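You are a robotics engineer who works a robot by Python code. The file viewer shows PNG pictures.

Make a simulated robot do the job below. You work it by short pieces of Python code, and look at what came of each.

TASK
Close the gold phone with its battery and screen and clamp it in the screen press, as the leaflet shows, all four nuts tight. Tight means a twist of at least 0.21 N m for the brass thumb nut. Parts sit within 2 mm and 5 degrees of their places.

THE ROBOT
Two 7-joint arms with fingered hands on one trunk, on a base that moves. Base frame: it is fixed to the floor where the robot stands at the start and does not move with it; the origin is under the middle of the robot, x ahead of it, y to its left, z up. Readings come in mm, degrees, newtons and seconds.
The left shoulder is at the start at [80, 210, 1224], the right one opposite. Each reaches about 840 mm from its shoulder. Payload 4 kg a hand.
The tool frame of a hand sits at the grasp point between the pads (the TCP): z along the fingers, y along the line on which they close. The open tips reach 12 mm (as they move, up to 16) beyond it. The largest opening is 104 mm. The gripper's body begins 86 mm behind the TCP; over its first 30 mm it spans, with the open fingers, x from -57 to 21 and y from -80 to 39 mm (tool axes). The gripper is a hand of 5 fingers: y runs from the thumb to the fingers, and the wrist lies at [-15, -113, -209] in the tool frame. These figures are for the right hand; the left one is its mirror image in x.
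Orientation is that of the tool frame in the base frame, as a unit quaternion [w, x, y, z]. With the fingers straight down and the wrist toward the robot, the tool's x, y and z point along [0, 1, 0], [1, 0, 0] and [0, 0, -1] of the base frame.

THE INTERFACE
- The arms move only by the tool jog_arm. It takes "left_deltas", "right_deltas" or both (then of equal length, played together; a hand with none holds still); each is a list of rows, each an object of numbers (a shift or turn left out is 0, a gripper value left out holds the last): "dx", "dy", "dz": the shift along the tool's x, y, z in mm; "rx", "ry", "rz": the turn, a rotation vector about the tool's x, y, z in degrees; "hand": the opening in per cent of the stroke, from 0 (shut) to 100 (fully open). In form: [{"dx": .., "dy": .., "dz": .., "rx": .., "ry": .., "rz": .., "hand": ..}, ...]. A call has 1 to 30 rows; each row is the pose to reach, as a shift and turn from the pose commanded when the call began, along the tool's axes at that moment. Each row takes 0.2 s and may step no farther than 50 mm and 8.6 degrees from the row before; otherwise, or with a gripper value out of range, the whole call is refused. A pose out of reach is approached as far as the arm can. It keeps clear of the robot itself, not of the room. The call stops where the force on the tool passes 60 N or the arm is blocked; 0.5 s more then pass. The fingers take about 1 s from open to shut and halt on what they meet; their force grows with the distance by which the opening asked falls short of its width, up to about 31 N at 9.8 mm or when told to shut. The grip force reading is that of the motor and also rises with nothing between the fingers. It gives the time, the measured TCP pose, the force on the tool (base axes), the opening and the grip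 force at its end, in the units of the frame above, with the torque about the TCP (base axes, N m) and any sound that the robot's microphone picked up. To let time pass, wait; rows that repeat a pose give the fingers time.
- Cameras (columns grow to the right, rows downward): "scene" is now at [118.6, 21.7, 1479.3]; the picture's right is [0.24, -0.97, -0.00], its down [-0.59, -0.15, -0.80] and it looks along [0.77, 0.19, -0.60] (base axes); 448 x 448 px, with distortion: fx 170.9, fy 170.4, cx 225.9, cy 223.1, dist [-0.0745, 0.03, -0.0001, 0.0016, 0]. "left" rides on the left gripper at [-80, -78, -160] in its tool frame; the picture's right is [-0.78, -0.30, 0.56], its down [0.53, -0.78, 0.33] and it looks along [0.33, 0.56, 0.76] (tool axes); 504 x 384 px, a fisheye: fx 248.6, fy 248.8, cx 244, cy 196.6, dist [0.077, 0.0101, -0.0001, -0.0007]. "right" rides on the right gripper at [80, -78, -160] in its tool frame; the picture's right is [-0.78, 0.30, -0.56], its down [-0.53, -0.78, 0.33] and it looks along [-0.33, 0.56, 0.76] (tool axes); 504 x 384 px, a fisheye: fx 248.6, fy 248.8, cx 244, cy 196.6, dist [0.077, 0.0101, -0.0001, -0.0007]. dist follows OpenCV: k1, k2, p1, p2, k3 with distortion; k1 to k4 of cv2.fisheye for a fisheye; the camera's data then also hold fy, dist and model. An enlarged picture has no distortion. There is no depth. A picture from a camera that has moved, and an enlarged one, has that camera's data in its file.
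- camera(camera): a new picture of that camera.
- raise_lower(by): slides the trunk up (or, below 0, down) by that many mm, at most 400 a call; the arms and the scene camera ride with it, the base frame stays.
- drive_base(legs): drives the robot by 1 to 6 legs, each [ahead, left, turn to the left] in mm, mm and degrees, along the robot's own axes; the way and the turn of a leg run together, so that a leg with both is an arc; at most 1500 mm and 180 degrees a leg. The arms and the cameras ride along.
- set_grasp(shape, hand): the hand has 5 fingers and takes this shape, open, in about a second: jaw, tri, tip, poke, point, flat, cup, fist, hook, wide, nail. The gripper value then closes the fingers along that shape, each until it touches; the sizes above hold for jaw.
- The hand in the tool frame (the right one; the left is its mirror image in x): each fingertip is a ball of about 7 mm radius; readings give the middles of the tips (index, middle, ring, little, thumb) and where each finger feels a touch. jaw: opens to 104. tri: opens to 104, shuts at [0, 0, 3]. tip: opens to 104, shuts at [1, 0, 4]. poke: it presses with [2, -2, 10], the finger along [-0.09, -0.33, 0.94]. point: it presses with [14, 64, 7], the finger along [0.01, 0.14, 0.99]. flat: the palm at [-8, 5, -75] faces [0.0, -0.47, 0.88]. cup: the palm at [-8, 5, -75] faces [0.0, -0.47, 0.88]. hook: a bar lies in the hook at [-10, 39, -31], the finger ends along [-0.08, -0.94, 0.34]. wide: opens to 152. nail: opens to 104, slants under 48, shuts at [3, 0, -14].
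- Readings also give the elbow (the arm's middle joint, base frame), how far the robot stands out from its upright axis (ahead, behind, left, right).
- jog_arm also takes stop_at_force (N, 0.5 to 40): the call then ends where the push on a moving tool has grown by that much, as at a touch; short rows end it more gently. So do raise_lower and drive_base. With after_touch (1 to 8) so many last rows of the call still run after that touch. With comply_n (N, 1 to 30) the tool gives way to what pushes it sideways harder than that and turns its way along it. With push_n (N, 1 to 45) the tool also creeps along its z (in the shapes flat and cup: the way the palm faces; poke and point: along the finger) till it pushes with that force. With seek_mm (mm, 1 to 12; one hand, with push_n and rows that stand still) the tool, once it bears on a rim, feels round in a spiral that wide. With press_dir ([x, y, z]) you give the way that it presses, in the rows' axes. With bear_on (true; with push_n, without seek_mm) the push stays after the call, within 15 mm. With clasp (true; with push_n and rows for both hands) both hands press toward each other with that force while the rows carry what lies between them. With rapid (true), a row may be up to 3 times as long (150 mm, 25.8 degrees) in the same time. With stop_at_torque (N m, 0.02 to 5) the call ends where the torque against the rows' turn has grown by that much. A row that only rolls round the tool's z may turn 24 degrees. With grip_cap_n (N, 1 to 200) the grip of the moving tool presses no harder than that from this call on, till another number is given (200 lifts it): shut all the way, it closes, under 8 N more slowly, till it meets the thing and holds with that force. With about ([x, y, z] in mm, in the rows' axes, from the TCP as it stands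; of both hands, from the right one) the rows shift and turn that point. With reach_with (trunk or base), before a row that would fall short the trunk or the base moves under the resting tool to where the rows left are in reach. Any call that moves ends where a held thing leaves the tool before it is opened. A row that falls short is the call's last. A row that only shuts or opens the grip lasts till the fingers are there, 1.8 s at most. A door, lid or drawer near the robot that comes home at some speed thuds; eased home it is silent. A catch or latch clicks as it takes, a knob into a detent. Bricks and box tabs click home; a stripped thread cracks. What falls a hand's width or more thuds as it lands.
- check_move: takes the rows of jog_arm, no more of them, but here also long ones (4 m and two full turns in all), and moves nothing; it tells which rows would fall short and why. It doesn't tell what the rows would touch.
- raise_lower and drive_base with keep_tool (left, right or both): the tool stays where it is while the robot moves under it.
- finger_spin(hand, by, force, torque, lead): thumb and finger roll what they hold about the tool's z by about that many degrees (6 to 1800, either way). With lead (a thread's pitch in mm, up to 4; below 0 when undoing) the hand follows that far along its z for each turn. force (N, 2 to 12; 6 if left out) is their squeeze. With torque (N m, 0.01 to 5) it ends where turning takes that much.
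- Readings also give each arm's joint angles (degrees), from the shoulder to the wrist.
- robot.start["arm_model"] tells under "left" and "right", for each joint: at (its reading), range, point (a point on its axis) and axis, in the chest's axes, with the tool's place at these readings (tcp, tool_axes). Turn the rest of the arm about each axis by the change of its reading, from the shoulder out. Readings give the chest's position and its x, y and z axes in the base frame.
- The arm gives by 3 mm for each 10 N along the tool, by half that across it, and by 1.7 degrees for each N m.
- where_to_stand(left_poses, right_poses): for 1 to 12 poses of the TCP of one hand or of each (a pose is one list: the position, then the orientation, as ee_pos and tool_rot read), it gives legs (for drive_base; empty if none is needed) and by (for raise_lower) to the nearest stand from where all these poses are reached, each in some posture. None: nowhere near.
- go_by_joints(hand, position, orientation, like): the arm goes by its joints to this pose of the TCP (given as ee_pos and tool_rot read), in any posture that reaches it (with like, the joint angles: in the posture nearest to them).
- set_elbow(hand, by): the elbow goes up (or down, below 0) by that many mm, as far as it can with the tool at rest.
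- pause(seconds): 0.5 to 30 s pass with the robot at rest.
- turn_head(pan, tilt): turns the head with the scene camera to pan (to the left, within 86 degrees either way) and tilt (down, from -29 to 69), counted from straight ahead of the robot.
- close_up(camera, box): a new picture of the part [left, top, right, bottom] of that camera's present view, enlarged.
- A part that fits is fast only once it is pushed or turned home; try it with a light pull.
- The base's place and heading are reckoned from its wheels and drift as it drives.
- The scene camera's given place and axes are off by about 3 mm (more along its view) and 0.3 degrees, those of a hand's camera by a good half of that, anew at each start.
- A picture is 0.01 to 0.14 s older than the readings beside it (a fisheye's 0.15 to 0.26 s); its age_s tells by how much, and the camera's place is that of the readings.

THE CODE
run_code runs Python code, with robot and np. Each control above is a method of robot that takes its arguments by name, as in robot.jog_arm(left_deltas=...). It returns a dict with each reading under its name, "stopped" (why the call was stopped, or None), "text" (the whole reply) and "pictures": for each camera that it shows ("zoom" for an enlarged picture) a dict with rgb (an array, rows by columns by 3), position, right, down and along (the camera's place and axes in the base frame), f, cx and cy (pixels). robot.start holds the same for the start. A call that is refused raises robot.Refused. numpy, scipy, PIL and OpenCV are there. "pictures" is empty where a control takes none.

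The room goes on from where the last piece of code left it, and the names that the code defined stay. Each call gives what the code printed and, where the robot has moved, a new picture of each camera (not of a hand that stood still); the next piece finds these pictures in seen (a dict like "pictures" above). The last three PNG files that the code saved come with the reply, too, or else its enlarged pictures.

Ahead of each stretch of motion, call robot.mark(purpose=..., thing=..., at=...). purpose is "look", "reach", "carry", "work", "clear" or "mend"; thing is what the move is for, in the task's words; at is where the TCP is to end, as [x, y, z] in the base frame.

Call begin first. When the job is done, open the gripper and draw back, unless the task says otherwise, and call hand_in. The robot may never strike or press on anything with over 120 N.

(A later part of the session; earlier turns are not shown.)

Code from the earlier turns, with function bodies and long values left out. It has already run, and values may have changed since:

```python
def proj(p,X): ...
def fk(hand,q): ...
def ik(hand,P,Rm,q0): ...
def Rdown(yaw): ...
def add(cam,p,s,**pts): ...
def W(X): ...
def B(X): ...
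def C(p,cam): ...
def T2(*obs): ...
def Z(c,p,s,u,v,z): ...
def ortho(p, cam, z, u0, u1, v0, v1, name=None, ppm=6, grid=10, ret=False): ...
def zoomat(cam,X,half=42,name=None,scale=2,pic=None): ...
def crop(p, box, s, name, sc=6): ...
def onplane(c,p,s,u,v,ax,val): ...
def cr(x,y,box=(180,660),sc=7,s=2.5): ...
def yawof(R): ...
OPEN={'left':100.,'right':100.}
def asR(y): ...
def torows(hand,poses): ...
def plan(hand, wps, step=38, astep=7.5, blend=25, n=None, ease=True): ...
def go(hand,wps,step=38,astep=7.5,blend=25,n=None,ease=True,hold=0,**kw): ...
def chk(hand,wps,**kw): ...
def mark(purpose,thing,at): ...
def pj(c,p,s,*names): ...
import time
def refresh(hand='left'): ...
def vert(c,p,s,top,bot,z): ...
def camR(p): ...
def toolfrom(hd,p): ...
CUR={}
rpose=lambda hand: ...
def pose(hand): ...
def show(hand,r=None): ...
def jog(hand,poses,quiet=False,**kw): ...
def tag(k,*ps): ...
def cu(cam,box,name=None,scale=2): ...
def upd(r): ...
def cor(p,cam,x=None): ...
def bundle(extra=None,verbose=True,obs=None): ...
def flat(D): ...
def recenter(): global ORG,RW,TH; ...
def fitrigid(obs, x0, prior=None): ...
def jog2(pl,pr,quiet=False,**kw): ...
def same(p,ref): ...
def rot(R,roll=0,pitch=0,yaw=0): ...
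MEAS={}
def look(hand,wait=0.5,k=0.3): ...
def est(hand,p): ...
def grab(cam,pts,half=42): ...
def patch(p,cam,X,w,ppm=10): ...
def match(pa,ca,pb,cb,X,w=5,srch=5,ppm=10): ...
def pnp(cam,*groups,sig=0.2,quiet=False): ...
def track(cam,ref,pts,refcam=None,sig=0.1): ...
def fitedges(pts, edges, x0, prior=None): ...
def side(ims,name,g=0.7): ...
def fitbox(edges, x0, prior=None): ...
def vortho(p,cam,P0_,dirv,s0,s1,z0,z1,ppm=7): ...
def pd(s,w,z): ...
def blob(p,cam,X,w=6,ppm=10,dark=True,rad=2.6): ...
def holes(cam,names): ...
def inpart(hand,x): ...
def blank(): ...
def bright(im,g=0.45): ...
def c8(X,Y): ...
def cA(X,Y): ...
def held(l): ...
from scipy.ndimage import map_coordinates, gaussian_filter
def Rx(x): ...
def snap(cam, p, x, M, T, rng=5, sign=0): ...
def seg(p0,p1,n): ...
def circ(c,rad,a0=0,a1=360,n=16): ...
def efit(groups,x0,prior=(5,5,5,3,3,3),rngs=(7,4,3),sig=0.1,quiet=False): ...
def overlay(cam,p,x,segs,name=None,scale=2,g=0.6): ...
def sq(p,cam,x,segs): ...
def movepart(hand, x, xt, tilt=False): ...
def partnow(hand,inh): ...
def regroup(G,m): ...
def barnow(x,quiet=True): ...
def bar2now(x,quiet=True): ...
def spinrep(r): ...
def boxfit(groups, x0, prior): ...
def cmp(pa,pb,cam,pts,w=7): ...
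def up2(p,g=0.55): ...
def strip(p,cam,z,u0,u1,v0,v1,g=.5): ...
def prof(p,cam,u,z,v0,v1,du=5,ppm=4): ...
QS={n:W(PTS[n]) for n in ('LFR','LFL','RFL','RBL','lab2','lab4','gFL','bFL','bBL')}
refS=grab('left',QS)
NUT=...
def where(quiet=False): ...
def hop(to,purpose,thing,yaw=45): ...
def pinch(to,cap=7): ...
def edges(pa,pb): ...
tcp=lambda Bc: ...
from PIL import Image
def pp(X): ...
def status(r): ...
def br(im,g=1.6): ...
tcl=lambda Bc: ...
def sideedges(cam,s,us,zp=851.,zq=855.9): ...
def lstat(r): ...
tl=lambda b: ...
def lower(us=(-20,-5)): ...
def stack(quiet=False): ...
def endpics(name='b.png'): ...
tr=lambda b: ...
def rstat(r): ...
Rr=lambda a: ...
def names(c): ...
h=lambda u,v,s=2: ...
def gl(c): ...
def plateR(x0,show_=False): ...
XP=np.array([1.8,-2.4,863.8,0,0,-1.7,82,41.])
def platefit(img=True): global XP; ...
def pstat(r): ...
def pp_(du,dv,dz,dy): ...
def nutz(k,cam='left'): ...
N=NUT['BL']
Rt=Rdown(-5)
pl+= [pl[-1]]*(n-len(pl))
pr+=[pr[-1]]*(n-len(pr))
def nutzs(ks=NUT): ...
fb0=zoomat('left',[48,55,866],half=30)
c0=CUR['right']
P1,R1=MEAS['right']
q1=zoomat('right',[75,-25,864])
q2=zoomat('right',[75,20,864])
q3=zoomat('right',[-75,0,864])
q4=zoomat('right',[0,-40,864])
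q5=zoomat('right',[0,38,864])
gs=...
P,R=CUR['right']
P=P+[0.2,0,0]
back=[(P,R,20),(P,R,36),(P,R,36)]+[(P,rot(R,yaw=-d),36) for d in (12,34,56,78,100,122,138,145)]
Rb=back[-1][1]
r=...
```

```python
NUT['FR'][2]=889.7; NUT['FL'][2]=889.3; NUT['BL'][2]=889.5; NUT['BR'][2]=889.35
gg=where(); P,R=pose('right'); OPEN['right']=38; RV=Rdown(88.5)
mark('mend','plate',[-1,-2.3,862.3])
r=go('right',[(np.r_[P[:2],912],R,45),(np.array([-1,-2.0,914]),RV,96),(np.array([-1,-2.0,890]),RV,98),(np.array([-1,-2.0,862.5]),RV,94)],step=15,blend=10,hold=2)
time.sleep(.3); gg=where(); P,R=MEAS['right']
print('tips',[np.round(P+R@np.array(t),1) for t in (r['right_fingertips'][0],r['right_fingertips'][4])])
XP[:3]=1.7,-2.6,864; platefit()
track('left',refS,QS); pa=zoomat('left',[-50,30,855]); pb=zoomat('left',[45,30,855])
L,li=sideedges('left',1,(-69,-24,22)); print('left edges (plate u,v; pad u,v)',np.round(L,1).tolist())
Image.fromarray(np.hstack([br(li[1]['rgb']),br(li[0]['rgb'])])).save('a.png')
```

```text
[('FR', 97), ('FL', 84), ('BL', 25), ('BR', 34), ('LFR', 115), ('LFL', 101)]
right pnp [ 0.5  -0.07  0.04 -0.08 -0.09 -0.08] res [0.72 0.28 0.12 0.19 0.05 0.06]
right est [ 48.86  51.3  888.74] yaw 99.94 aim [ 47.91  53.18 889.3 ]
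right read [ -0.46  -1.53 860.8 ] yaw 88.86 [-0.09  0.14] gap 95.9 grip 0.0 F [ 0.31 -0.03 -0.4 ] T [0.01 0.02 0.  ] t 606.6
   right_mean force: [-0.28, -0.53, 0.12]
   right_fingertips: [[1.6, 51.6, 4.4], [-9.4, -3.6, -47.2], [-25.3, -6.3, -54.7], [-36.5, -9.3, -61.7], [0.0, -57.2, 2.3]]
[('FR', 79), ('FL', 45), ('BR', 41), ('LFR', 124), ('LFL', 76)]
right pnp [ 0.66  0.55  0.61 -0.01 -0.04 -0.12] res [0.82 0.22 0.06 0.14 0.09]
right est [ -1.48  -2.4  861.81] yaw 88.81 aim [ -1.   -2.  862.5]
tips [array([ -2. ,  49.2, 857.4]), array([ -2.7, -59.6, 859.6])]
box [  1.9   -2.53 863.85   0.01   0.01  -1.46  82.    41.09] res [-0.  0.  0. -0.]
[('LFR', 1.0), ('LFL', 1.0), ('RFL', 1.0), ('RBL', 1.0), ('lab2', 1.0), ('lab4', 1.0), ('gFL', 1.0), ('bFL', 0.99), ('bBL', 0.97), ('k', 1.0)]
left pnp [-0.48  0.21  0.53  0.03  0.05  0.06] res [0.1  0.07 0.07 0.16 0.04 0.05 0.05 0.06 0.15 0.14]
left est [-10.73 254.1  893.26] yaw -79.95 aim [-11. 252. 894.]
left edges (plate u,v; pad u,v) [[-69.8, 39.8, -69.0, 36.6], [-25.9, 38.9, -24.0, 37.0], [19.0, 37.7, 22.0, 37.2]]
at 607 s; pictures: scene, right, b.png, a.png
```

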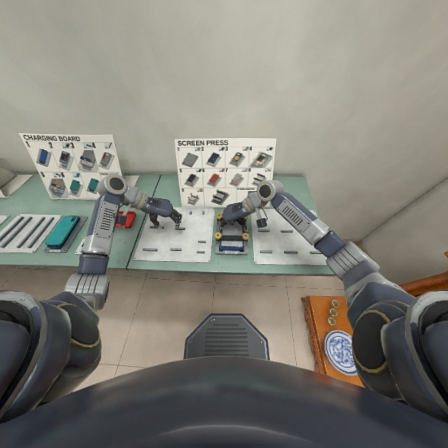

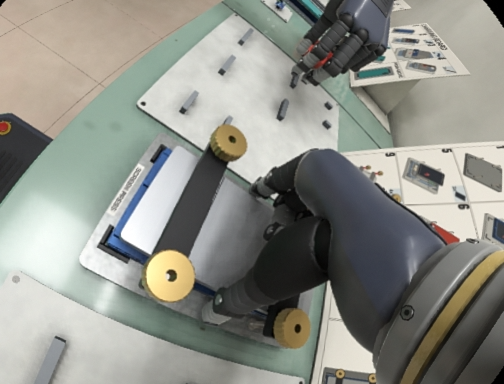

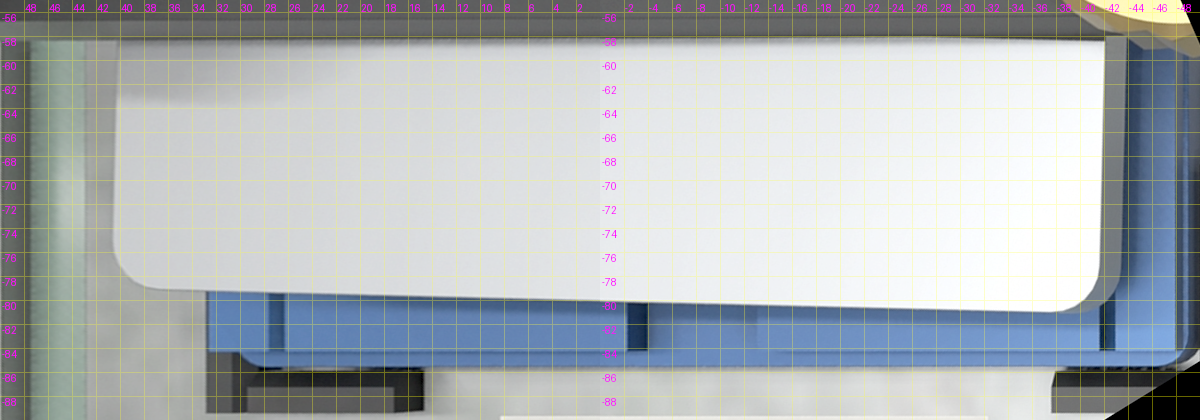

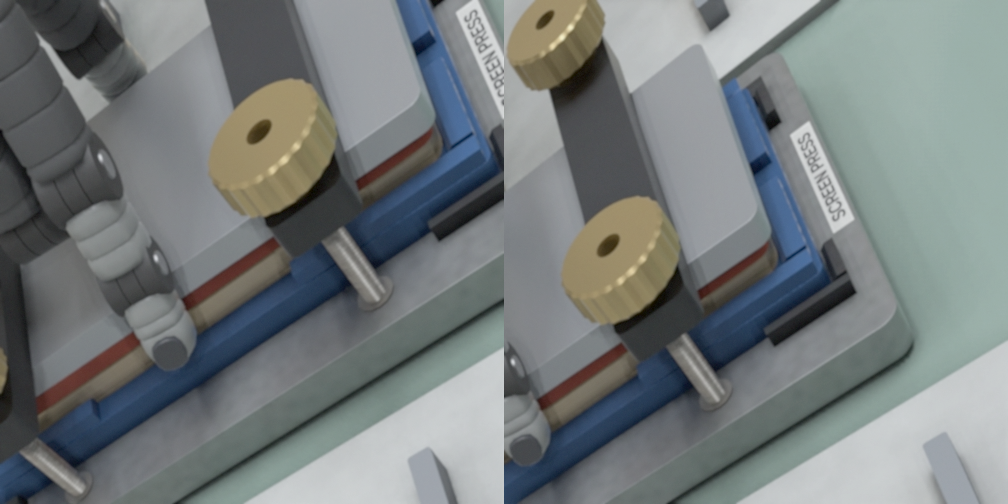

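```python
P,R=MEAS['right']; PG=P+[0,0.2,.7]; RG=R.copy()
r=jog('right',[(PG,RG,86),(PG,RG,80),(PG,RG,0),(PG,RG,0)],grip_cap_n=22)
r=jog('right',[pp_(0,0,1.5,0),pp_(0,0,3,0),pp_(0,0,4,0),pp_(-.5,.8,4,.6),pp_(-1,1.6,4,1.2),pp_(-1.4,2.4,4,1.8),pp_(-1.4,2.4,4,1.8),pp_(-1.4,2.4,4,1.8),pp_(-1.4,2.4,4,1.8)])
def pstat(r):
    time.sleep(.3); c0=CUR.get('right'); gg=where(); P,R=MEAS['right']
    if c0 is not None: CUR['right']=c0; print('aim',c0[0],'yaw %.2f'%yawof(c0[1]))
    print('touch',[np.round(P+R@np.array(t),1) for t in r.get('right_touch',[]) if t])
    platefit(); track('left',refS,QS)
    L,li=sideedges('left',1,(-69,-24,22)); print('left edges (plate u,v; pad u,v)',np.round(L,1).tolist())
    Image.fromarray(np.hstack([br(li[1]['rgb']),br(li[0]['rgb'])])).save('a.png')
pstat(r)
```

```text
right read [ -0.91   1.85 862.9 ] yaw 88.75 [-0.01  0.47] gap 95.0 grip 21.8 F [0.54 3.16 2.3 ] T [ 0.09 -0.01 -0.02] t 608.3
   right_mean force: [-0.99, 2.45, 2.42]
   right_fingertips: [[0.3, 43.3, 6.1], [-8.7, -2.3, -58.2], [-25.3, -6.2, -64.9], [-36.2, -5.1, -69.7], [0.1, -50.7, 3.4]]
   right_touch: [[1.1, 38.4, 0.3], -, -, -, [0.1, -43.1, -1.7]]
right read [ -3.71   2.45 865.2 ] yaw 90.17 [-0.13  0.5 ] gap 94.9 grip 21.7 F [ 1.34 -2.14 -1.5 ] T [ 0.1  -0.   -0.04] t 610.3
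   right_mean force: [1.53, -0.76, -1.72]
   right_fingertips: [[0.5, 42.5, 5.6], [-8.7, -2.3, -58.2], [-25.4, -4.8, -65.4], [-37.3, -6.5, -70.4], [0.4, -51.6, 4.1]]
   right_touch: [[1.8, 36.5, 2.1], -, -, -, [-0.3, -45.7, 1.4]]
[('FR', 80), ('FL', 50), ('BR', 43), ('LFR', 134), ('LFL', 81)]
right pnp [ 0.72  1.43 -0.24 -0.01 -0.03 -0.09] res [0.76 0.23 0.05 0.15 0.09]
right est [ -3.24   1.01 865.56] yaw 90.20 aim [ -2.88   0.2  866.51]
aim [ -2.88   0.2  866.51] yaw 90.61
touch [array([ -5.2,  37.5, 863.8]), array([ -2.8, -44.7, 863.7])]
box [  1.32  -4.24 863.69  -0.02  -0.02  -2.43  82.    40.29] res [-0.03  0.03 -0.    0.01]
[('LFR', 1.0), ('LFL', 1.0), ('RFL', 1.0), ('RBL', 1.0), ('lab2', 1.0), ('lab4', 1.0), ('gFL', 1.0), ('bFL', 1.0), ('bBL', 0.96), ('k', 1.0)]
left pnp [-0.44  0.1   0.41  0.04  0.04  0.07] res [0.1  0.06 0.06 0.14 0.04 0.05 0.08 0.05 0.23 0.08]
left est [-10.69 253.78 893.34] yaw -79.95 aim [-11. 252. 894.]
left edges (plate u,v; pad u,v) [[-69.8, 38.2, -69.0, 36.2], [-25.9, 37.7, -24.0, 36.8], [19.0, 37.3, 22.0, 37.2]]
at 610 s; pictures: scene, right, b.png, a.png
```

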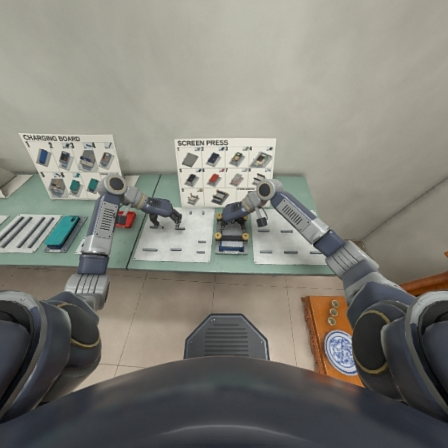

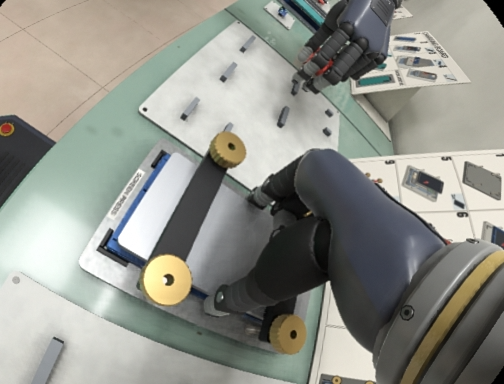

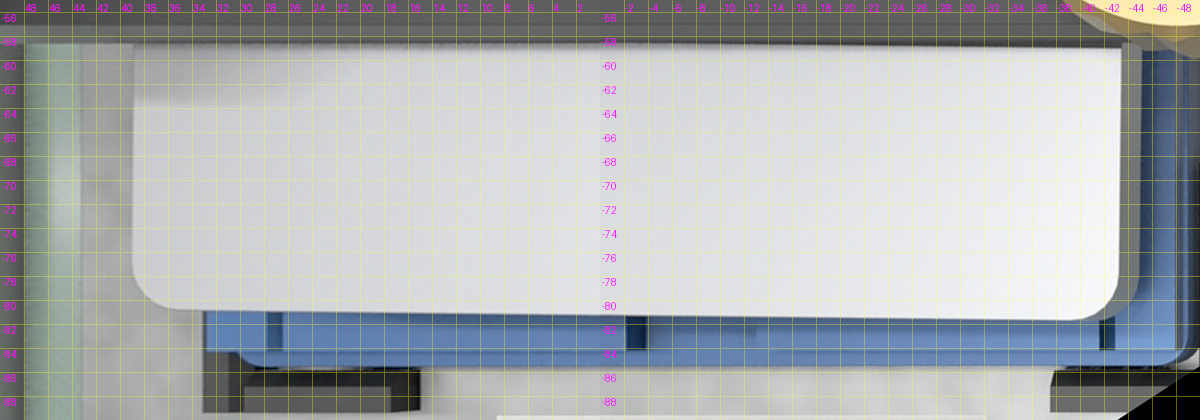

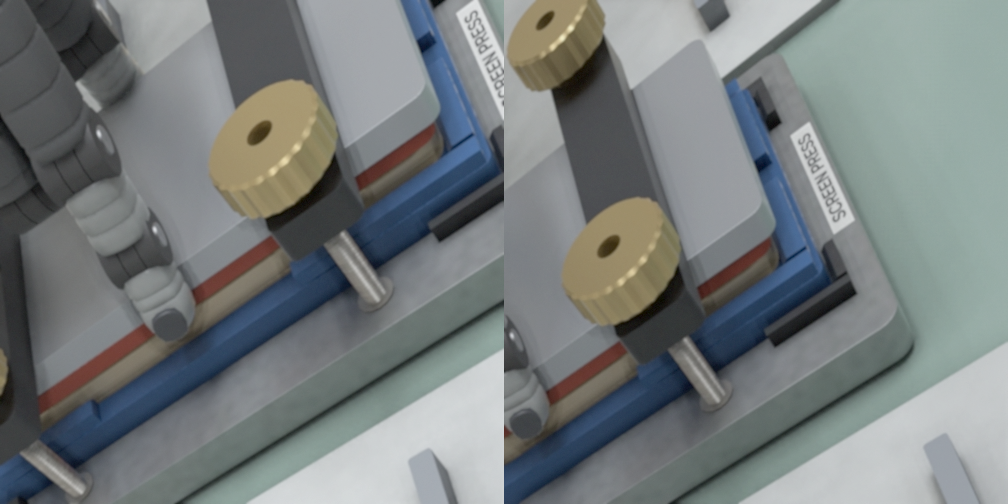

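```python
XP[:]=[0.8,-3.1,864,0,0,-.7,82,41]
r=jog('right',[pp_(-1.5,3.3,4,2.0),pp_(-1.6,4.2,4,2.2),pp_(-1.7,5.1,4,2.4),pp_(-1.7,5.8,4,2.5)]+[pp_(-1.7,5.8,4,2.5)]*3)
XP[1]=-1.2; XP[5]=-.2
pstat(r)
```

```text
right read [ -2.38   5.91 865.8 ] yaw 90.75 [-0.47  0.57] gap 95.0 grip 22.5 F [ 0.58 -1.14 -3.5 ] T [ 0.11 -0.   -0.15] t 611.8
   right_mean force: [0.63, -2.14, -3.16]
   right_fingertips: [[0.2, 40.7, 6.3], [-8.7, -2.3, -58.2], [-24.4, -4.6, -66.0], [-36.0, -5.4, -71.9], [0.4, -51.6, 4.1]]
   right_touch: [[0.0, 36.4, 2.8], -, -, -, [0.8, -46.8, 1.8]]
[('FR', 80), ('FL', 48), ('BL', 31), ('BR', 39), ('LFR', 133), ('LFL', 83)]
right pnp [-0.27  1.27 -1.    0.06 -0.06 -0.03] res [0.82 0.23 2.94 0.12 0.1  0.08]
right est [ -3.61   3.82 866.72] yaw 90.90 aim [ -3.18   3.6  866.51]
aim [ -3.18   3.6  866.51] yaw 91.31
touch [array([ -4.2,  40.2, 864.2]), array([ -3.7, -43. , 864.6])]
box [  0.4   -1.31 863.92   0.02   0.02  -0.69  82.    41.96] res [-0.    0.    0.01 -0.01]
[('LFR', 1.0), ('LFL', 1.0), ('RFL', 1.0), ('RBL', 1.0), ('lab2', 1.0), ('lab4', 1.0), ('gFL', 1.0), ('bFL', 0.99), ('bBL', 0.96), ('k', 1.0)]
left pnp [-0.39  0.18  0.45  0.04  0.04  0.06] res [0.07 0.07 0.06 0.13 0.03 0.05 0.07 0.05 0.18 0.07]
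left est [-10.71 253.78 893.35] yaw -79.95 aim [-11. 252. 894.]
left edges (plate u,v; pad u,v) [[-69.8, 40.8, -69.0, 36.6], [-25.9, 40.4, -24.0, 37.0], [19.0, 39.9, 22.0, 37.2]]
at 612 s; pictures: scene, b.png, a.png
```

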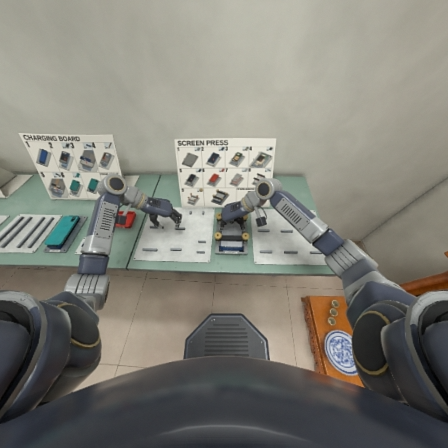

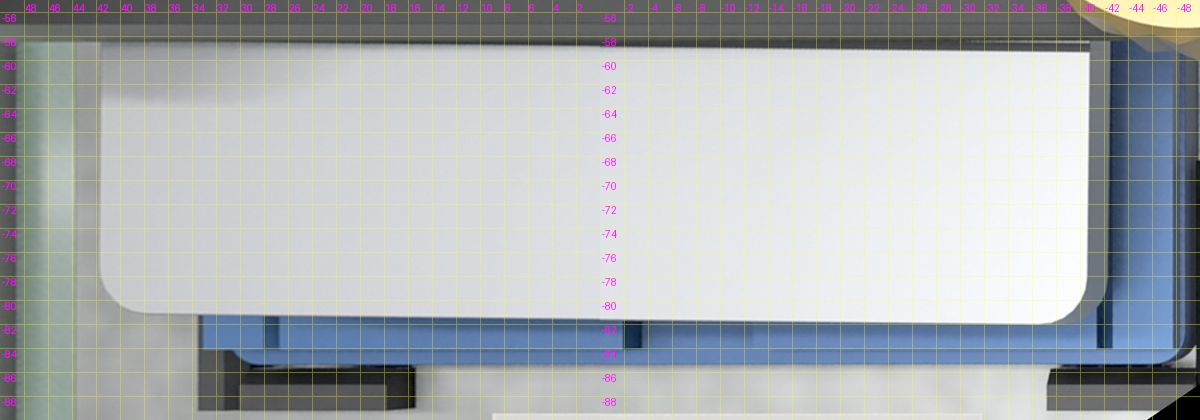

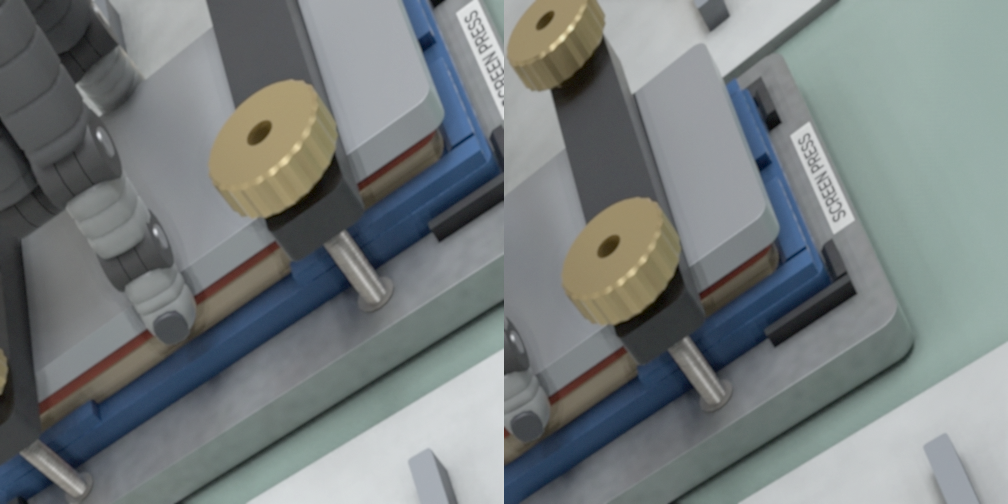

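```python
mark('clear','plate',[-3,3,910])
P,R=CUR['right']; P1=P+[0.2,-.6,-1.2]; R1=rot(R,yaw=-.6)
r=jog('right',[(P1,R1,0),(P1,R1,100),(P1,R1,100)],grip_cap_n=22)
print(r['right_fingertips'], r.get('right_touch'))
XP[:]=[0.4,-.4,864,0,0,-.68,82,41]
pstat(r)
```

```text
right read [ -2.96   4.86 866.3 ] yaw 90.28 [-0.45  0.1 ] gap 93.9 grip 0.0 F [-0.55  0.25  0.5 ] T [ 0.01  0.01 -0.03] t 617.3
   right_mean force: [-0.1, 0.29, -0.2]
   right_fingertips: [[0.1, 54.0, 3.5], [-8.4, -4.0, -46.4], [-24.9, -7.2, -56.0], [-37.5, -7.5, -63.0], [0.5, -59.0, 2.5]]
[[0.1, 54.0, 3.5], [-8.4, -4.0, -46.4], [-24.9, -7.2, -56.0], [-37.5, -7.5, -63.0], [0.5, -59.0, 2.5]] None
[('FR', 75), ('FL', 52), ('BR', 40), ('LFR', 125), ('LFL', 87)]
right pnp [-0.06  0.95  0.26 -0.04 -0.01 -0.03] res [0.92 0.13 0.05 0.12 0.06]
right est [ -3.44   3.14 866.17] yaw 90.33 aim [ -2.98   3.   865.31]
aim [ -2.98   3.   865.31] yaw 90.71
touch []
box [  0.53  -1.01 863.85   0.01   0.01  -0.57  82.    41.11] res [ 0. -0.  0. -0.]
[('LFR', 1.0), ('LFL', 1.0), ('RFL', 1.0), ('RBL', 1.0), ('lab2', 1.0), ('lab4', 1.0), ('gFL', 1.0), ('bFL', 0.99), ('bBL', 0.99), ('k', 1.0)]
left pnp [-0.44  0.13  0.42  0.03  0.04  0.07] res [0.13 0.08 0.07 0.16 0.04 0.07 0.07 0.03 0.1  0.16]
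left est [-10.82 254.12 893.35] yaw -79.94 aim [-11. 252. 894.]
left edges (plate u,v; pad u,v) [[-69.8, 40.2, -69.0, 36.0], [-25.9, 39.9, -24.0, 36.6], [19.0, 39.4, 22.0, 37.0]]
at 621 s; pictures: scene, b.png, a.png
```

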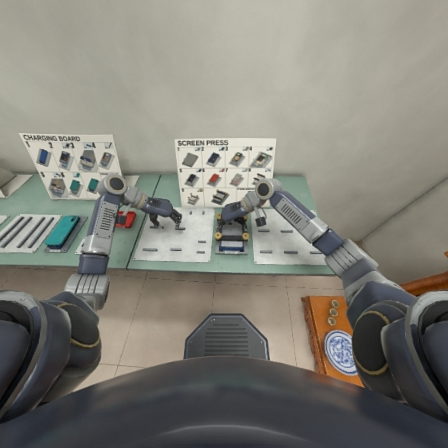

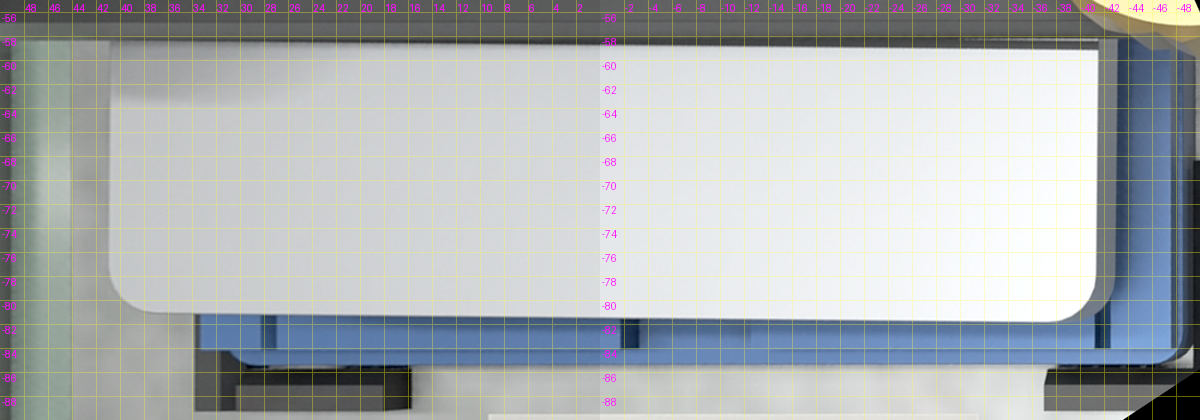

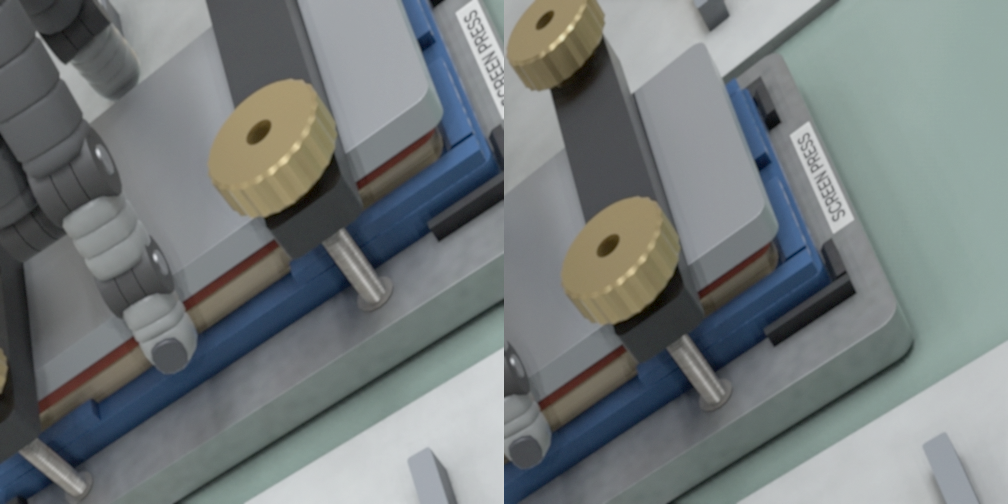

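```python
p=endpics('b.png')
for u in (-20,15):
    p=zoomat('left',[u,42,843]); vs,c=prof(p,'left',u,843.3,20,60,du=3,ppm=10); vs=vs[::-1]; c=gaussian_filter(c[::-1],(1.2,0)); bl=(c[:,2]+3)/(c[:,0]+3); i=np.where(bl>1.5)[0][0]
    a=i-15; ph=vs[a+np.gradient(np.log(bl))[a:i+10].argmax()]
    vs2,c2=prof(p,'left',u,835,20,60,du=3,ppm=10); vs2=vs2[::-1]; c2=gaussian_filter(c2[::-1],(1.2,0)); bl=(c2[:,2]+3)/(c2[:,0]+3); i=np.where(bl>1.5)[0][-1]
    a=max(i-15,0); mo=vs2[a+np.gradient(c2[:,0])[a:i+20].argmax()]
    print(u,'phone left',ph,'-> centre',ph-37.5,'mould left',mo,'-> centre',mo-44.8)
pb=zoomat('left',[75,35,852]); pe=zoomat('right',[-80,-30,850])
side([ortho(pb,'left',851,62,92,25,50,ppm=16,grid=2),ortho(pe,'right',847.3,-95,-70,-55,-20,ppm=16,grid=2)],'a.png',g=.6)
```

```text
cam [-102.08  315.96 1052.65]
-20 phone left 37.65 -> centre 0.14999999999999858 mould left 44.45 -> centre -0.3499999999999943
15 phone left 37.85 -> centre 0.3500000000000014 mould left 44.55 -> centre -0.25
at 624 s; pictures: b.png, a.png
```

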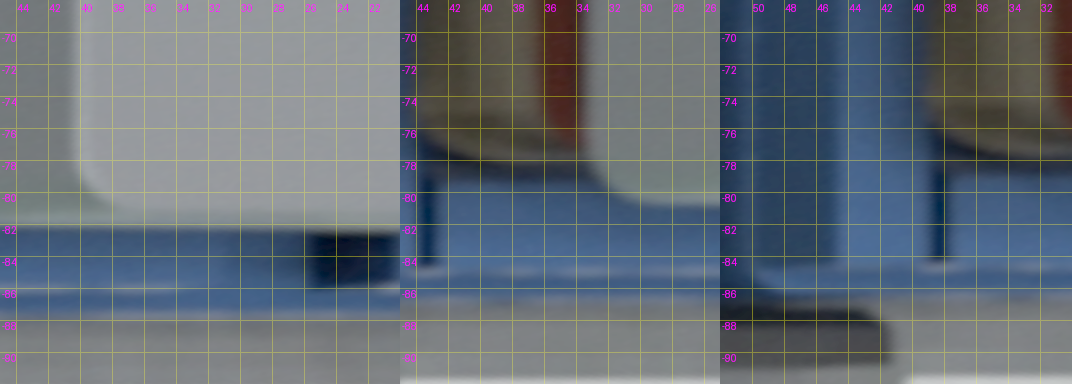

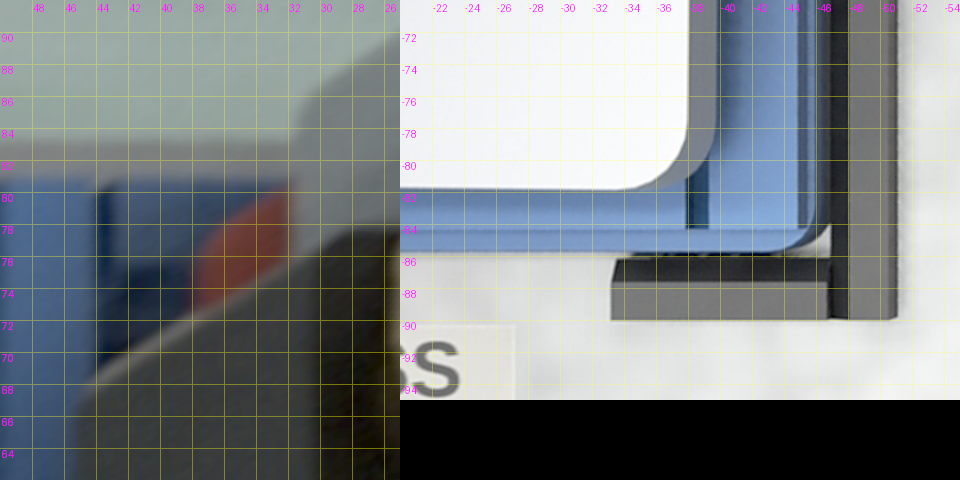

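```python
P,R=MEAS['right']; CUR['right']=(P,R); OPEN['right']=100; N=NUT['FR']; Rt=Rdown(45)
mark('work','nut',[N[0],N[1],888.5])
r=go('right',[(np.r_[P[:2],911],R,95),(np.r_[N[:2],914],Rt,42),(np.r_[N[:2],891.3],Rt,38)],step=20,blend=9,hold=2)
time.sleep(.3); gg=where(); P,R=MEAS['right']; nt=R.T@(N-P); print('nut in tool',nt)
if np.abs(nt[:2]).max()<4:
    pinch('FR',7)
    r=upd(robot.finger_spin(hand='right',by=340,force=7,torque=0.09,lead=1)); CUR.pop('right',None); spinrep(r); print(r['stopped'])
    time.sleep(.3); track('left',refS,QS); nutzs()
    L,li=sideedges('left',1,(-69,-24,22)); print('left edges (plate u,v; pad u,v)',np.round(L,1).tolist())
    Image.fromarray(np.hstack([br(li[1]['rgb']),br(li[0]['rgb'])])).save('a.png')
```

```text
right read [-48.45 -50.24 890.  ] yaw 45.29 [0.22 0.12] gap 37.2 grip 0.1 F [ 0.03  0.31 -0.5 ] T [ 0.03  0.01 -0.04] t 627.3
   right_mean force: [-0.17, 0.16, -0.22]
   right_fingertips: [[0.4, 27.2, 3.7], [-8.4, -4.0, -46.4], [-25.0, -7.2, -54.9], [-35.9, -7.7, -61.7], [0.3, -27.9, 3.6]]
[('FR', 30), ('FL', 54), ('BL', 57), ('BR', 23), ('LFR', 97), ('RFL', 112)]
right pnp [ 0.75 -0.9  -1.11  0.04 -0.14  0.06] res [0.19 0.03 0.04 2.59 0.08 0.07]
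right est [-49.54 -50.83 890.54] yaw 45.45 aim [-48.05 -53.   891.3 ]
nut in tool [-2.59 -0.5   0.84]
right read [-47.16 -52.24 889.1 ] yaw 45.29 [0.22 0.12] gap 27.8 grip 6.8 F [1.1  0.49 0.6 ] T [ 0.    0.03 -0.02] t 628.8
   right_mean force: [0.32, 0.72, 0.3]
   right_fingertips: [[1.1, 17.8, 3.3], [-7.7, -4.1, -50.6], [-25.1, -7.1, -59.0], [-35.5, -8.6, -64.9], [-0.3, -20.4, 2.7]]
   right_touch: [[-0.5, 13.4, 3.2], -, -, -, [1.3, -15.1, 2.8]]
['time_s: 649.3', 'right_ee_pos: [790.2, 120.3, 888.1]', 'right_force: [-1.0, -0.4, 0.9]', 'right_wrist_torque: [0.01, 0.0, 0.0]', 'right_finger_gap: 32.9', 'right_grasp_force: 0.1', 'right_fingertips: [[4.9, 22.0, 3.3], [-8.7, -2.7, -44.0], [-25.4, -8.0, -51.4], [-35.7, -7.9, -58.8], [-5.1, -22.9, 2.1]]', 'fingers rolled: 340.0', 'strokes: 10']
None
[('LFR', 1.0), ('LFL', 1.0), ('RFL', 1.0), ('RBL', 1.0), ('lab2', 1.0), ('lab4', 1.0), ('gFL', 1.0), ('bFL', 0.99), ('bBL', 0.99), ('k', 1.0)]
left pnp [-0.47  0.17  0.54  0.03  0.05  0.06] res [0.06 0.07 0.06 0.1  0.04 0.05 0.03 0.02 0.09 0.12]
left est [-10.8  254.   893.34] yaw -79.95 aim [-11. 252. 894.]
FR [-47.94 -53.   888.3 ] 34 | FL [-48.05  53.   889.14] 41 | BL [ 47.99  53.   889.41] 53 | BR [ 48.12 -53.1  889.11] 45 | 
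left edges (plate u,v; pad u,v) [[-69.8, 39.7, -69.0, 35.8], [-25.9, 39.5, -24.0, 36.4], [19.0, 39.1, 22.0, 37.0]]
at 649 s; pictures: scene, right, a.png
```

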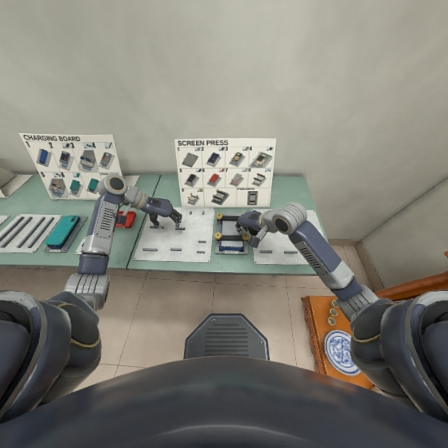

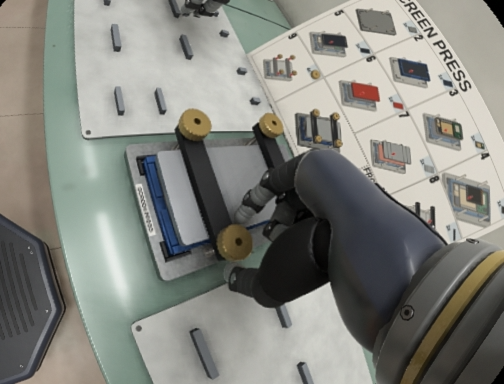

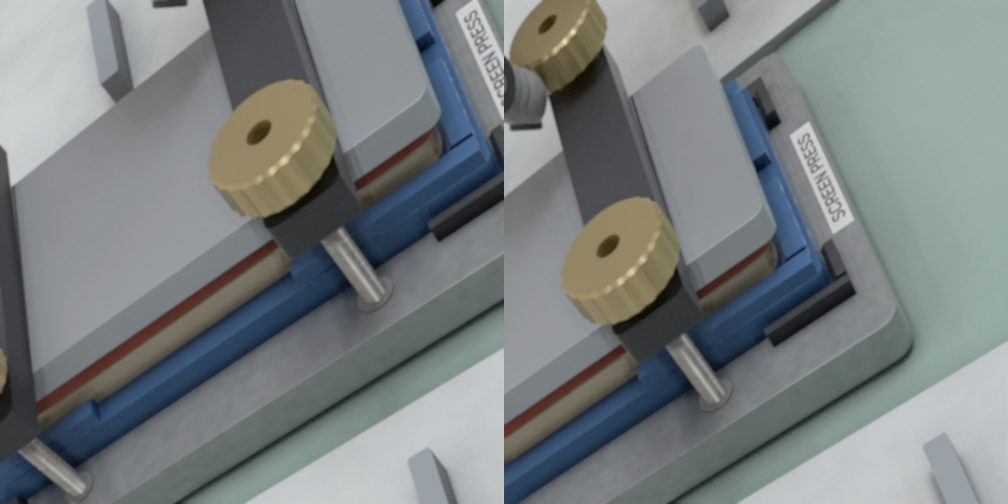

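```python
NUT['FR'][2]=888.45
gg=where(); XP[:]=[0.5,-1.1,864,0,0,-.57,82,41]; platefit(False)
nt=hop('BL','work','nut')
if np.abs(nt[:2]).max()<4:
    pinch('BL',7)
    r=upd(robot.finger_spin(hand='right',by=280,force=7,torque=0.09,lead=1)); CUR.pop('right',None); spinrep(r); print(r['stopped'])
    time.sleep(.3); track('left',refS,QS); nutzs()
    L,li=sideedges('left',1,(-69,-24,10)); print('left edges (plate u,v; pad u,v)',np.round(L,1).tolist())
    Image.fromarray(np.hstack([br(li[1]['rgb']),br(li[0]['rgb'])])).save('a.png')
```

```text
[('FR', 28), ('FL', 51), ('BL', 60), ('BR', 24), ('LFR', 96), ('RFL', 89)]
right pnp [ 2.35 -0.41 -0.21 -0.01 -0.12 -0.09] res [0.31 0.05 0.04 1.26 0.03 0.08]
right est [-46.99 -53.31 888.79] yaw 45.08 aim [-46.21 -52.34 888.1 ]
box [  1.21  -1.72 863.88  -0.     0.01  -0.53  82.    41.19] res [ 0.01 -0.01  0.03 -0.01]
right read [ 48.96  51.57 889.9 ] yaw 45.06 [0.07 0.09] gap 38.3 grip 0.1 F [-0.19  0.31  0.  ] T [0.03 0.01 0.02] t 651.6
   right_mean force: [0.04, -0.24, 0.02]
   right_fingertips: [[0.7, 26.6, 4.2], [-8.2, -2.4, -46.6], [-25.0, -7.2, -55.2], [-36.9, -8.1, -62.1], [0.2, -28.4, 2.2]]
[('FL', 44), ('BR', 47), ('RBL', 109)]
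right pnp [-0.71 -0.47 -2.21  0.08 -0.29 -0.3 ] res [0.21 0.71 0.06]
right est [ 47.22  52.46 891.77] yaw 45.48 aim [ 48.05  53.   890.5 ]
nut in tool [-0.21  0.97  2.27]
right read [ 50.4   53.56 885.6 ] yaw 44.95 [0.07 0.09] gap 24.9 grip 6.8 F [0.52 0.42 1.1 ] T [-0.01 -0.04  0.  ] t 653.1
   right_mean force: [-0.18, 0.2, -0.12]
   right_fingertips: [[0.0, 16.5, 4.2], [-9.5, -1.8, -51.7], [-25.1, -6.3, -59.1], [-36.6, -7.3, -65.3], [0.3, -21.4, 2.9]]
   right_touch: [[0.4, 12.2, 3.4], -, -, -, [0.1, -15.1, 3.2]]
['time_s: 667.7', 'right_ee_pos: [835.1, 256.5, 885.3]', 'right_force: [0.4, -0.6, 0.2]', 'right_wrist_torque: [0.0, -0.01, 0.01]', 'right_finger_gap: 33.7', 'right_grasp_force: 0.1', 'right_fingertips: [[5.4, 21.0, 4.4], [-9.3, -1.9, -43.2], [-24.5, -7.1, -50.8], [-34.1, -7.7, -58.8], [-5.3, -23.8, 3.8]]', 'fingers rolled: 270.0', 'strokes: 7', 'stopped: the twist at the wrist rose to the torque asked for']
the twist at the wrist rose to the torque asked for
[('LFR', 1.0), ('LFL', 1.0), ('RFL', 1.0), ('RBL', 1.0), ('lab2', 1.0), ('lab4', 1.0), ('gFL', 1.0), ('bFL', 0.98), ('bBL', 0.99), ('k', 0.99)]
left pnp [-0.4   0.11  0.46  0.04  0.05  0.07] res [0.12 0.06 0.07 0.12 0.04 0.05 0.06 0.06 0.12 0.19]
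left est [-10.82 254.19 893.2 ] yaw -79.95 aim [-11. 252. 894.]
FR [-48.06 -53.   888.34] 46 | FL [-48.07  53.   889.21] 45 | BL [ 47.98  53.   888.53] 42 | BR [ 47.4  -53.1  889.24] 14 | 
left edges (plate u,v; pad u,v) [[-69.8, 40.1, -69.0, 36.0], [-25.9, 40.1, -24.0, 36.8], [7.3, 39.9, 10.0, 37.2]]
at 668 s; pictures: scene, right, a.png
```

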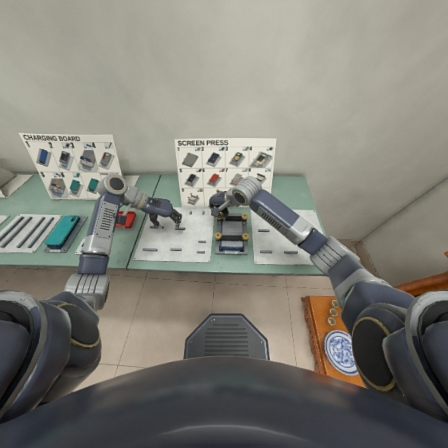

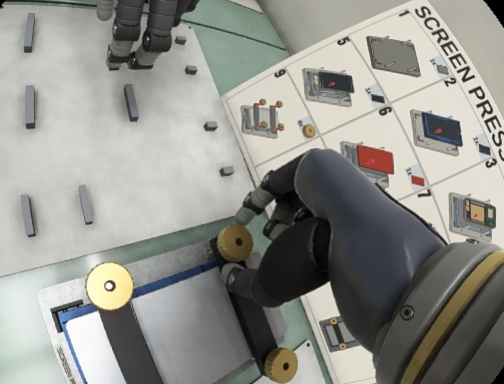

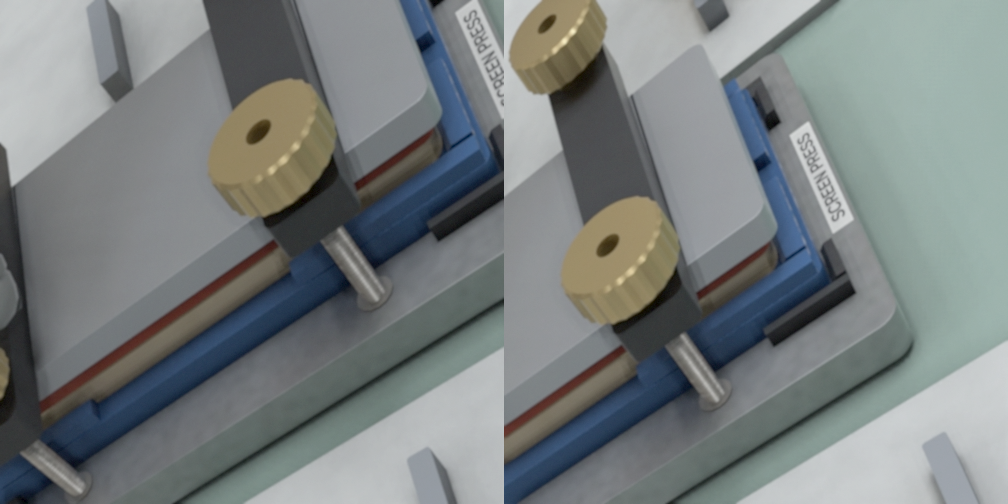

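```python
NUT['BL'][2]=888.65; NUT['FR'][2]=888.45; NUT['FL'][2]=889.3; NUT['BR'][2]=889.3
gg=where()
p=endpics('b.png')
q1=zoomat('right',[-72,28,864]); q2=zoomat('right',[-5,40,864]); q3=zoomat('right',[-48,53,880]); q4=zoomat('right',[10,-38,864])
print(W(np.array(cor(q1,'right')['position'])))
side([ortho(q1,'right',863.9,-92,-56,10,52,ppm=14,grid=2),ortho(q2,'right',863.9,-30,10,25,52,ppm=14,grid=2),ortho(q4,'right',863.9,-5,35,-52,-25,ppm=14,grid=2)],'a.png',g=.6)
```

```text
[('FL', 43), ('BL', 23), ('BR', 43), ('RBL', 111)]
right pnp [ 1.19 -0.43 -1.67  0.07 -0.15 -0.03] res [1.27 0.94 0.35 0.09]
right est [ 48.73  53.29 888.18] yaw 45.23 aim [ 50.58  53.48 885.3 ]
cam [-102.02  316.11 1052.5 ]
[ -61.77   54.25 1045.6 ]
at 668 s; pictures: b.png, a.png
```

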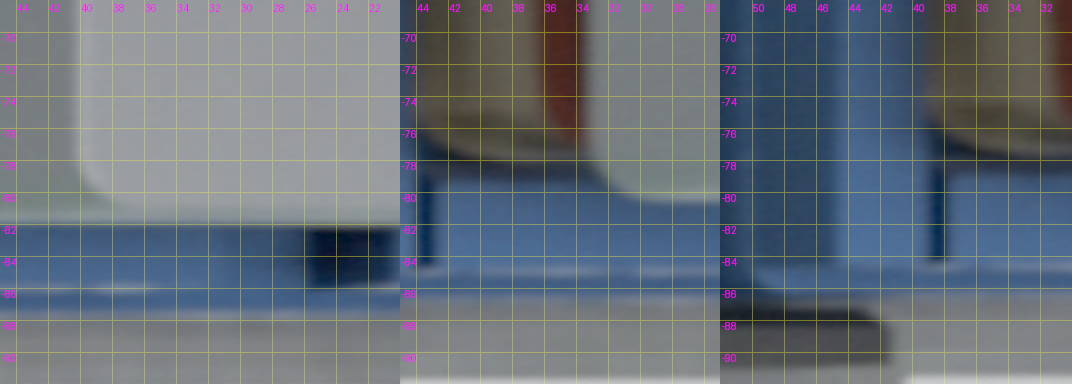

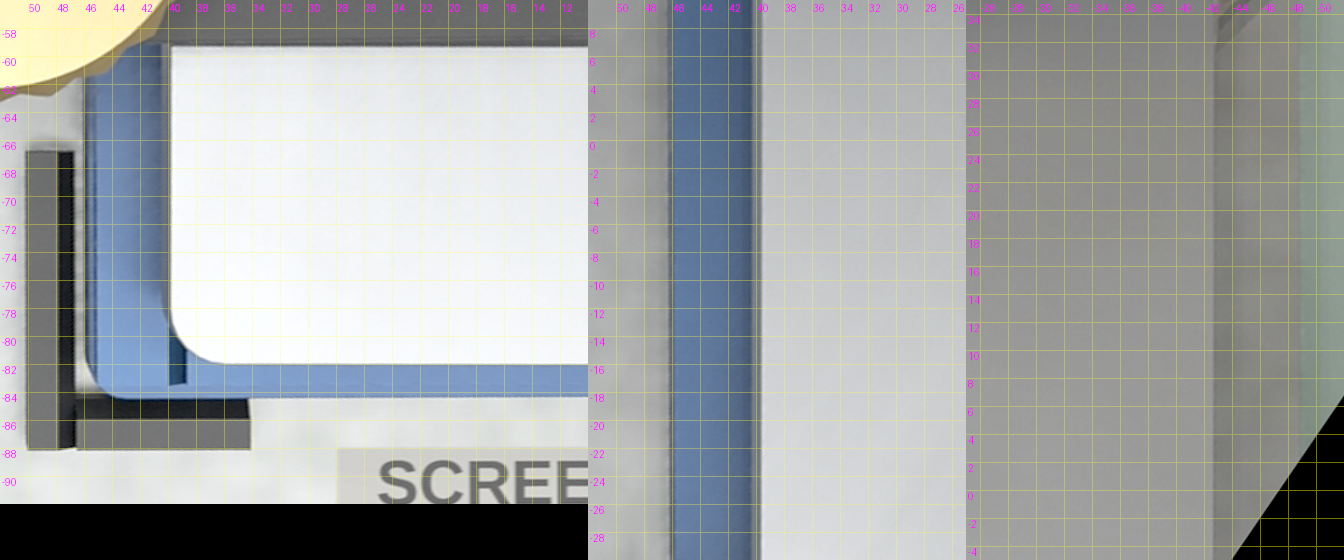

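```python
nt=hop('FL','work','nut')
def after():
    time.sleep(.3); track('left',refS,QS); nutzs()
    L,li=sideedges('left',1,(-69,-24,10)); print('left edges (plate u,v; pad u,v)',np.round(L,1).tolist())
    Image.fromarray(np.hstack([br(li[1]['rgb']),br(li[0]['rgb'])])).save('a.png')
if np.abs(nt[:2]).max()<4:
    pinch('FL',10)
    r=upd(robot.finger_spin(hand='right',by=330,force=10,torque=0.14,lead=1)); CUR.pop('right',None); spinrep(r); print(r['stopped'])
    after()
```

```text
right read [-46.99  52.28 887.8 ] yaw 45.06 [0.07 0.09] gap 40.6 grip 0.2 F [-0.63  0.06 -0.5 ] T [-0.04 -0.01  0.02] t 669.7
   right_mean force: [0.02, -0.22, -0.29]
   right_fingertips: [[0.6, 27.1, 3.6], [-9.2, -3.9, -46.9], [-25.3, -6.8, -54.7], [-36.0, -7.8, -61.5], [0.0, -27.5, 2.7]]
[('FR', 48), ('FL', 27), ('BL', 36), ('LFR', 60), ('LFL', 90)]
right pnp [ 0.48 -0.25 -0.32 -0.05  0.02 -0.01] res [0.13 0.27 2.53 0.36 0.08]
right est [-47.93  51.72 888.45] yaw 45.10 aim [-48.05  53.   890.5 ]
nut in tool [ 0.99  0.82 -0.85]
right read [-46.61  54.08 890.  ] yaw 44.95 [0.07 0.09] gap 23.6 grip 10.1 F [-0.15 -0.81 -0.5 ] T [-0.01 -0.02 -0.01] t 672.0
   right_mean force: [0.08, -0.86, -0.16]
   right_fingertips: [[0.1, 16.6, 4.1], [-8.5, -3.0, -53.7], [-24.8, -7.4, -62.3], [-36.0, -7.3, -66.9], [0.4, -20.3, 2.1]]
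   right_touch: [[0.7, 13.1, 4.1], -, -, -, [0.2, -14.0, 2.7]]
['time_s: 692.5', 'right_ee_pos: [746.0, 216.3, 887.0]', 'right_force: [-0.7, 0.7, -0.3]', 'right_wrist_torque: [0.02, 0.04, 0.04]', 'right_finger_gap: 29.8', 'right_grasp_force: 0.1', 'right_fingertips: [[9.0, 19.8, 4.4], [-8.4, -2.8, -45.6], [-25.8, -7.6, -54.3], [-34.8, -8.0, -62.1], [-8.5, -21.9, 2.4]]', 'fingers rolled: 328.0', 'strokes: 10']
None
[('LFR', 1.0), ('LFL', 1.0), ('RFL', 1.0), ('RBL', 1.0), ('lab2', 1.0), ('lab4', 0.99), ('gFL', 1.0), ('bFL', 0.98), ('bBL', 0.92), ('k', 0.99)]
left pnp [-0.45  0.11  0.6   0.03  0.05  0.06] res [0.12 0.06 0.08 0.12 0.03 0.02 0.03 0.06 0.18 0.18]
left est [-10.79 254.19 893.22] yaw -79.95 aim [-11. 252. 894.]
FR [-47.25 -53.   888.29] 27 | FL [-48.02  53.   888.14] 39 | BL [ 47.9   53.   888.43] 54 | BR [ 48.04 -53.1  889.15] 47 | 
left edges (plate u,v; pad u,v) [[-69.8, 40.4, -69.0, 36.2], [-25.9, 51.6, -24.0, 44.6], [7.3, 40.1, 10.0, 37.4]]
at 693 s; pictures: scene, right, a.png
```

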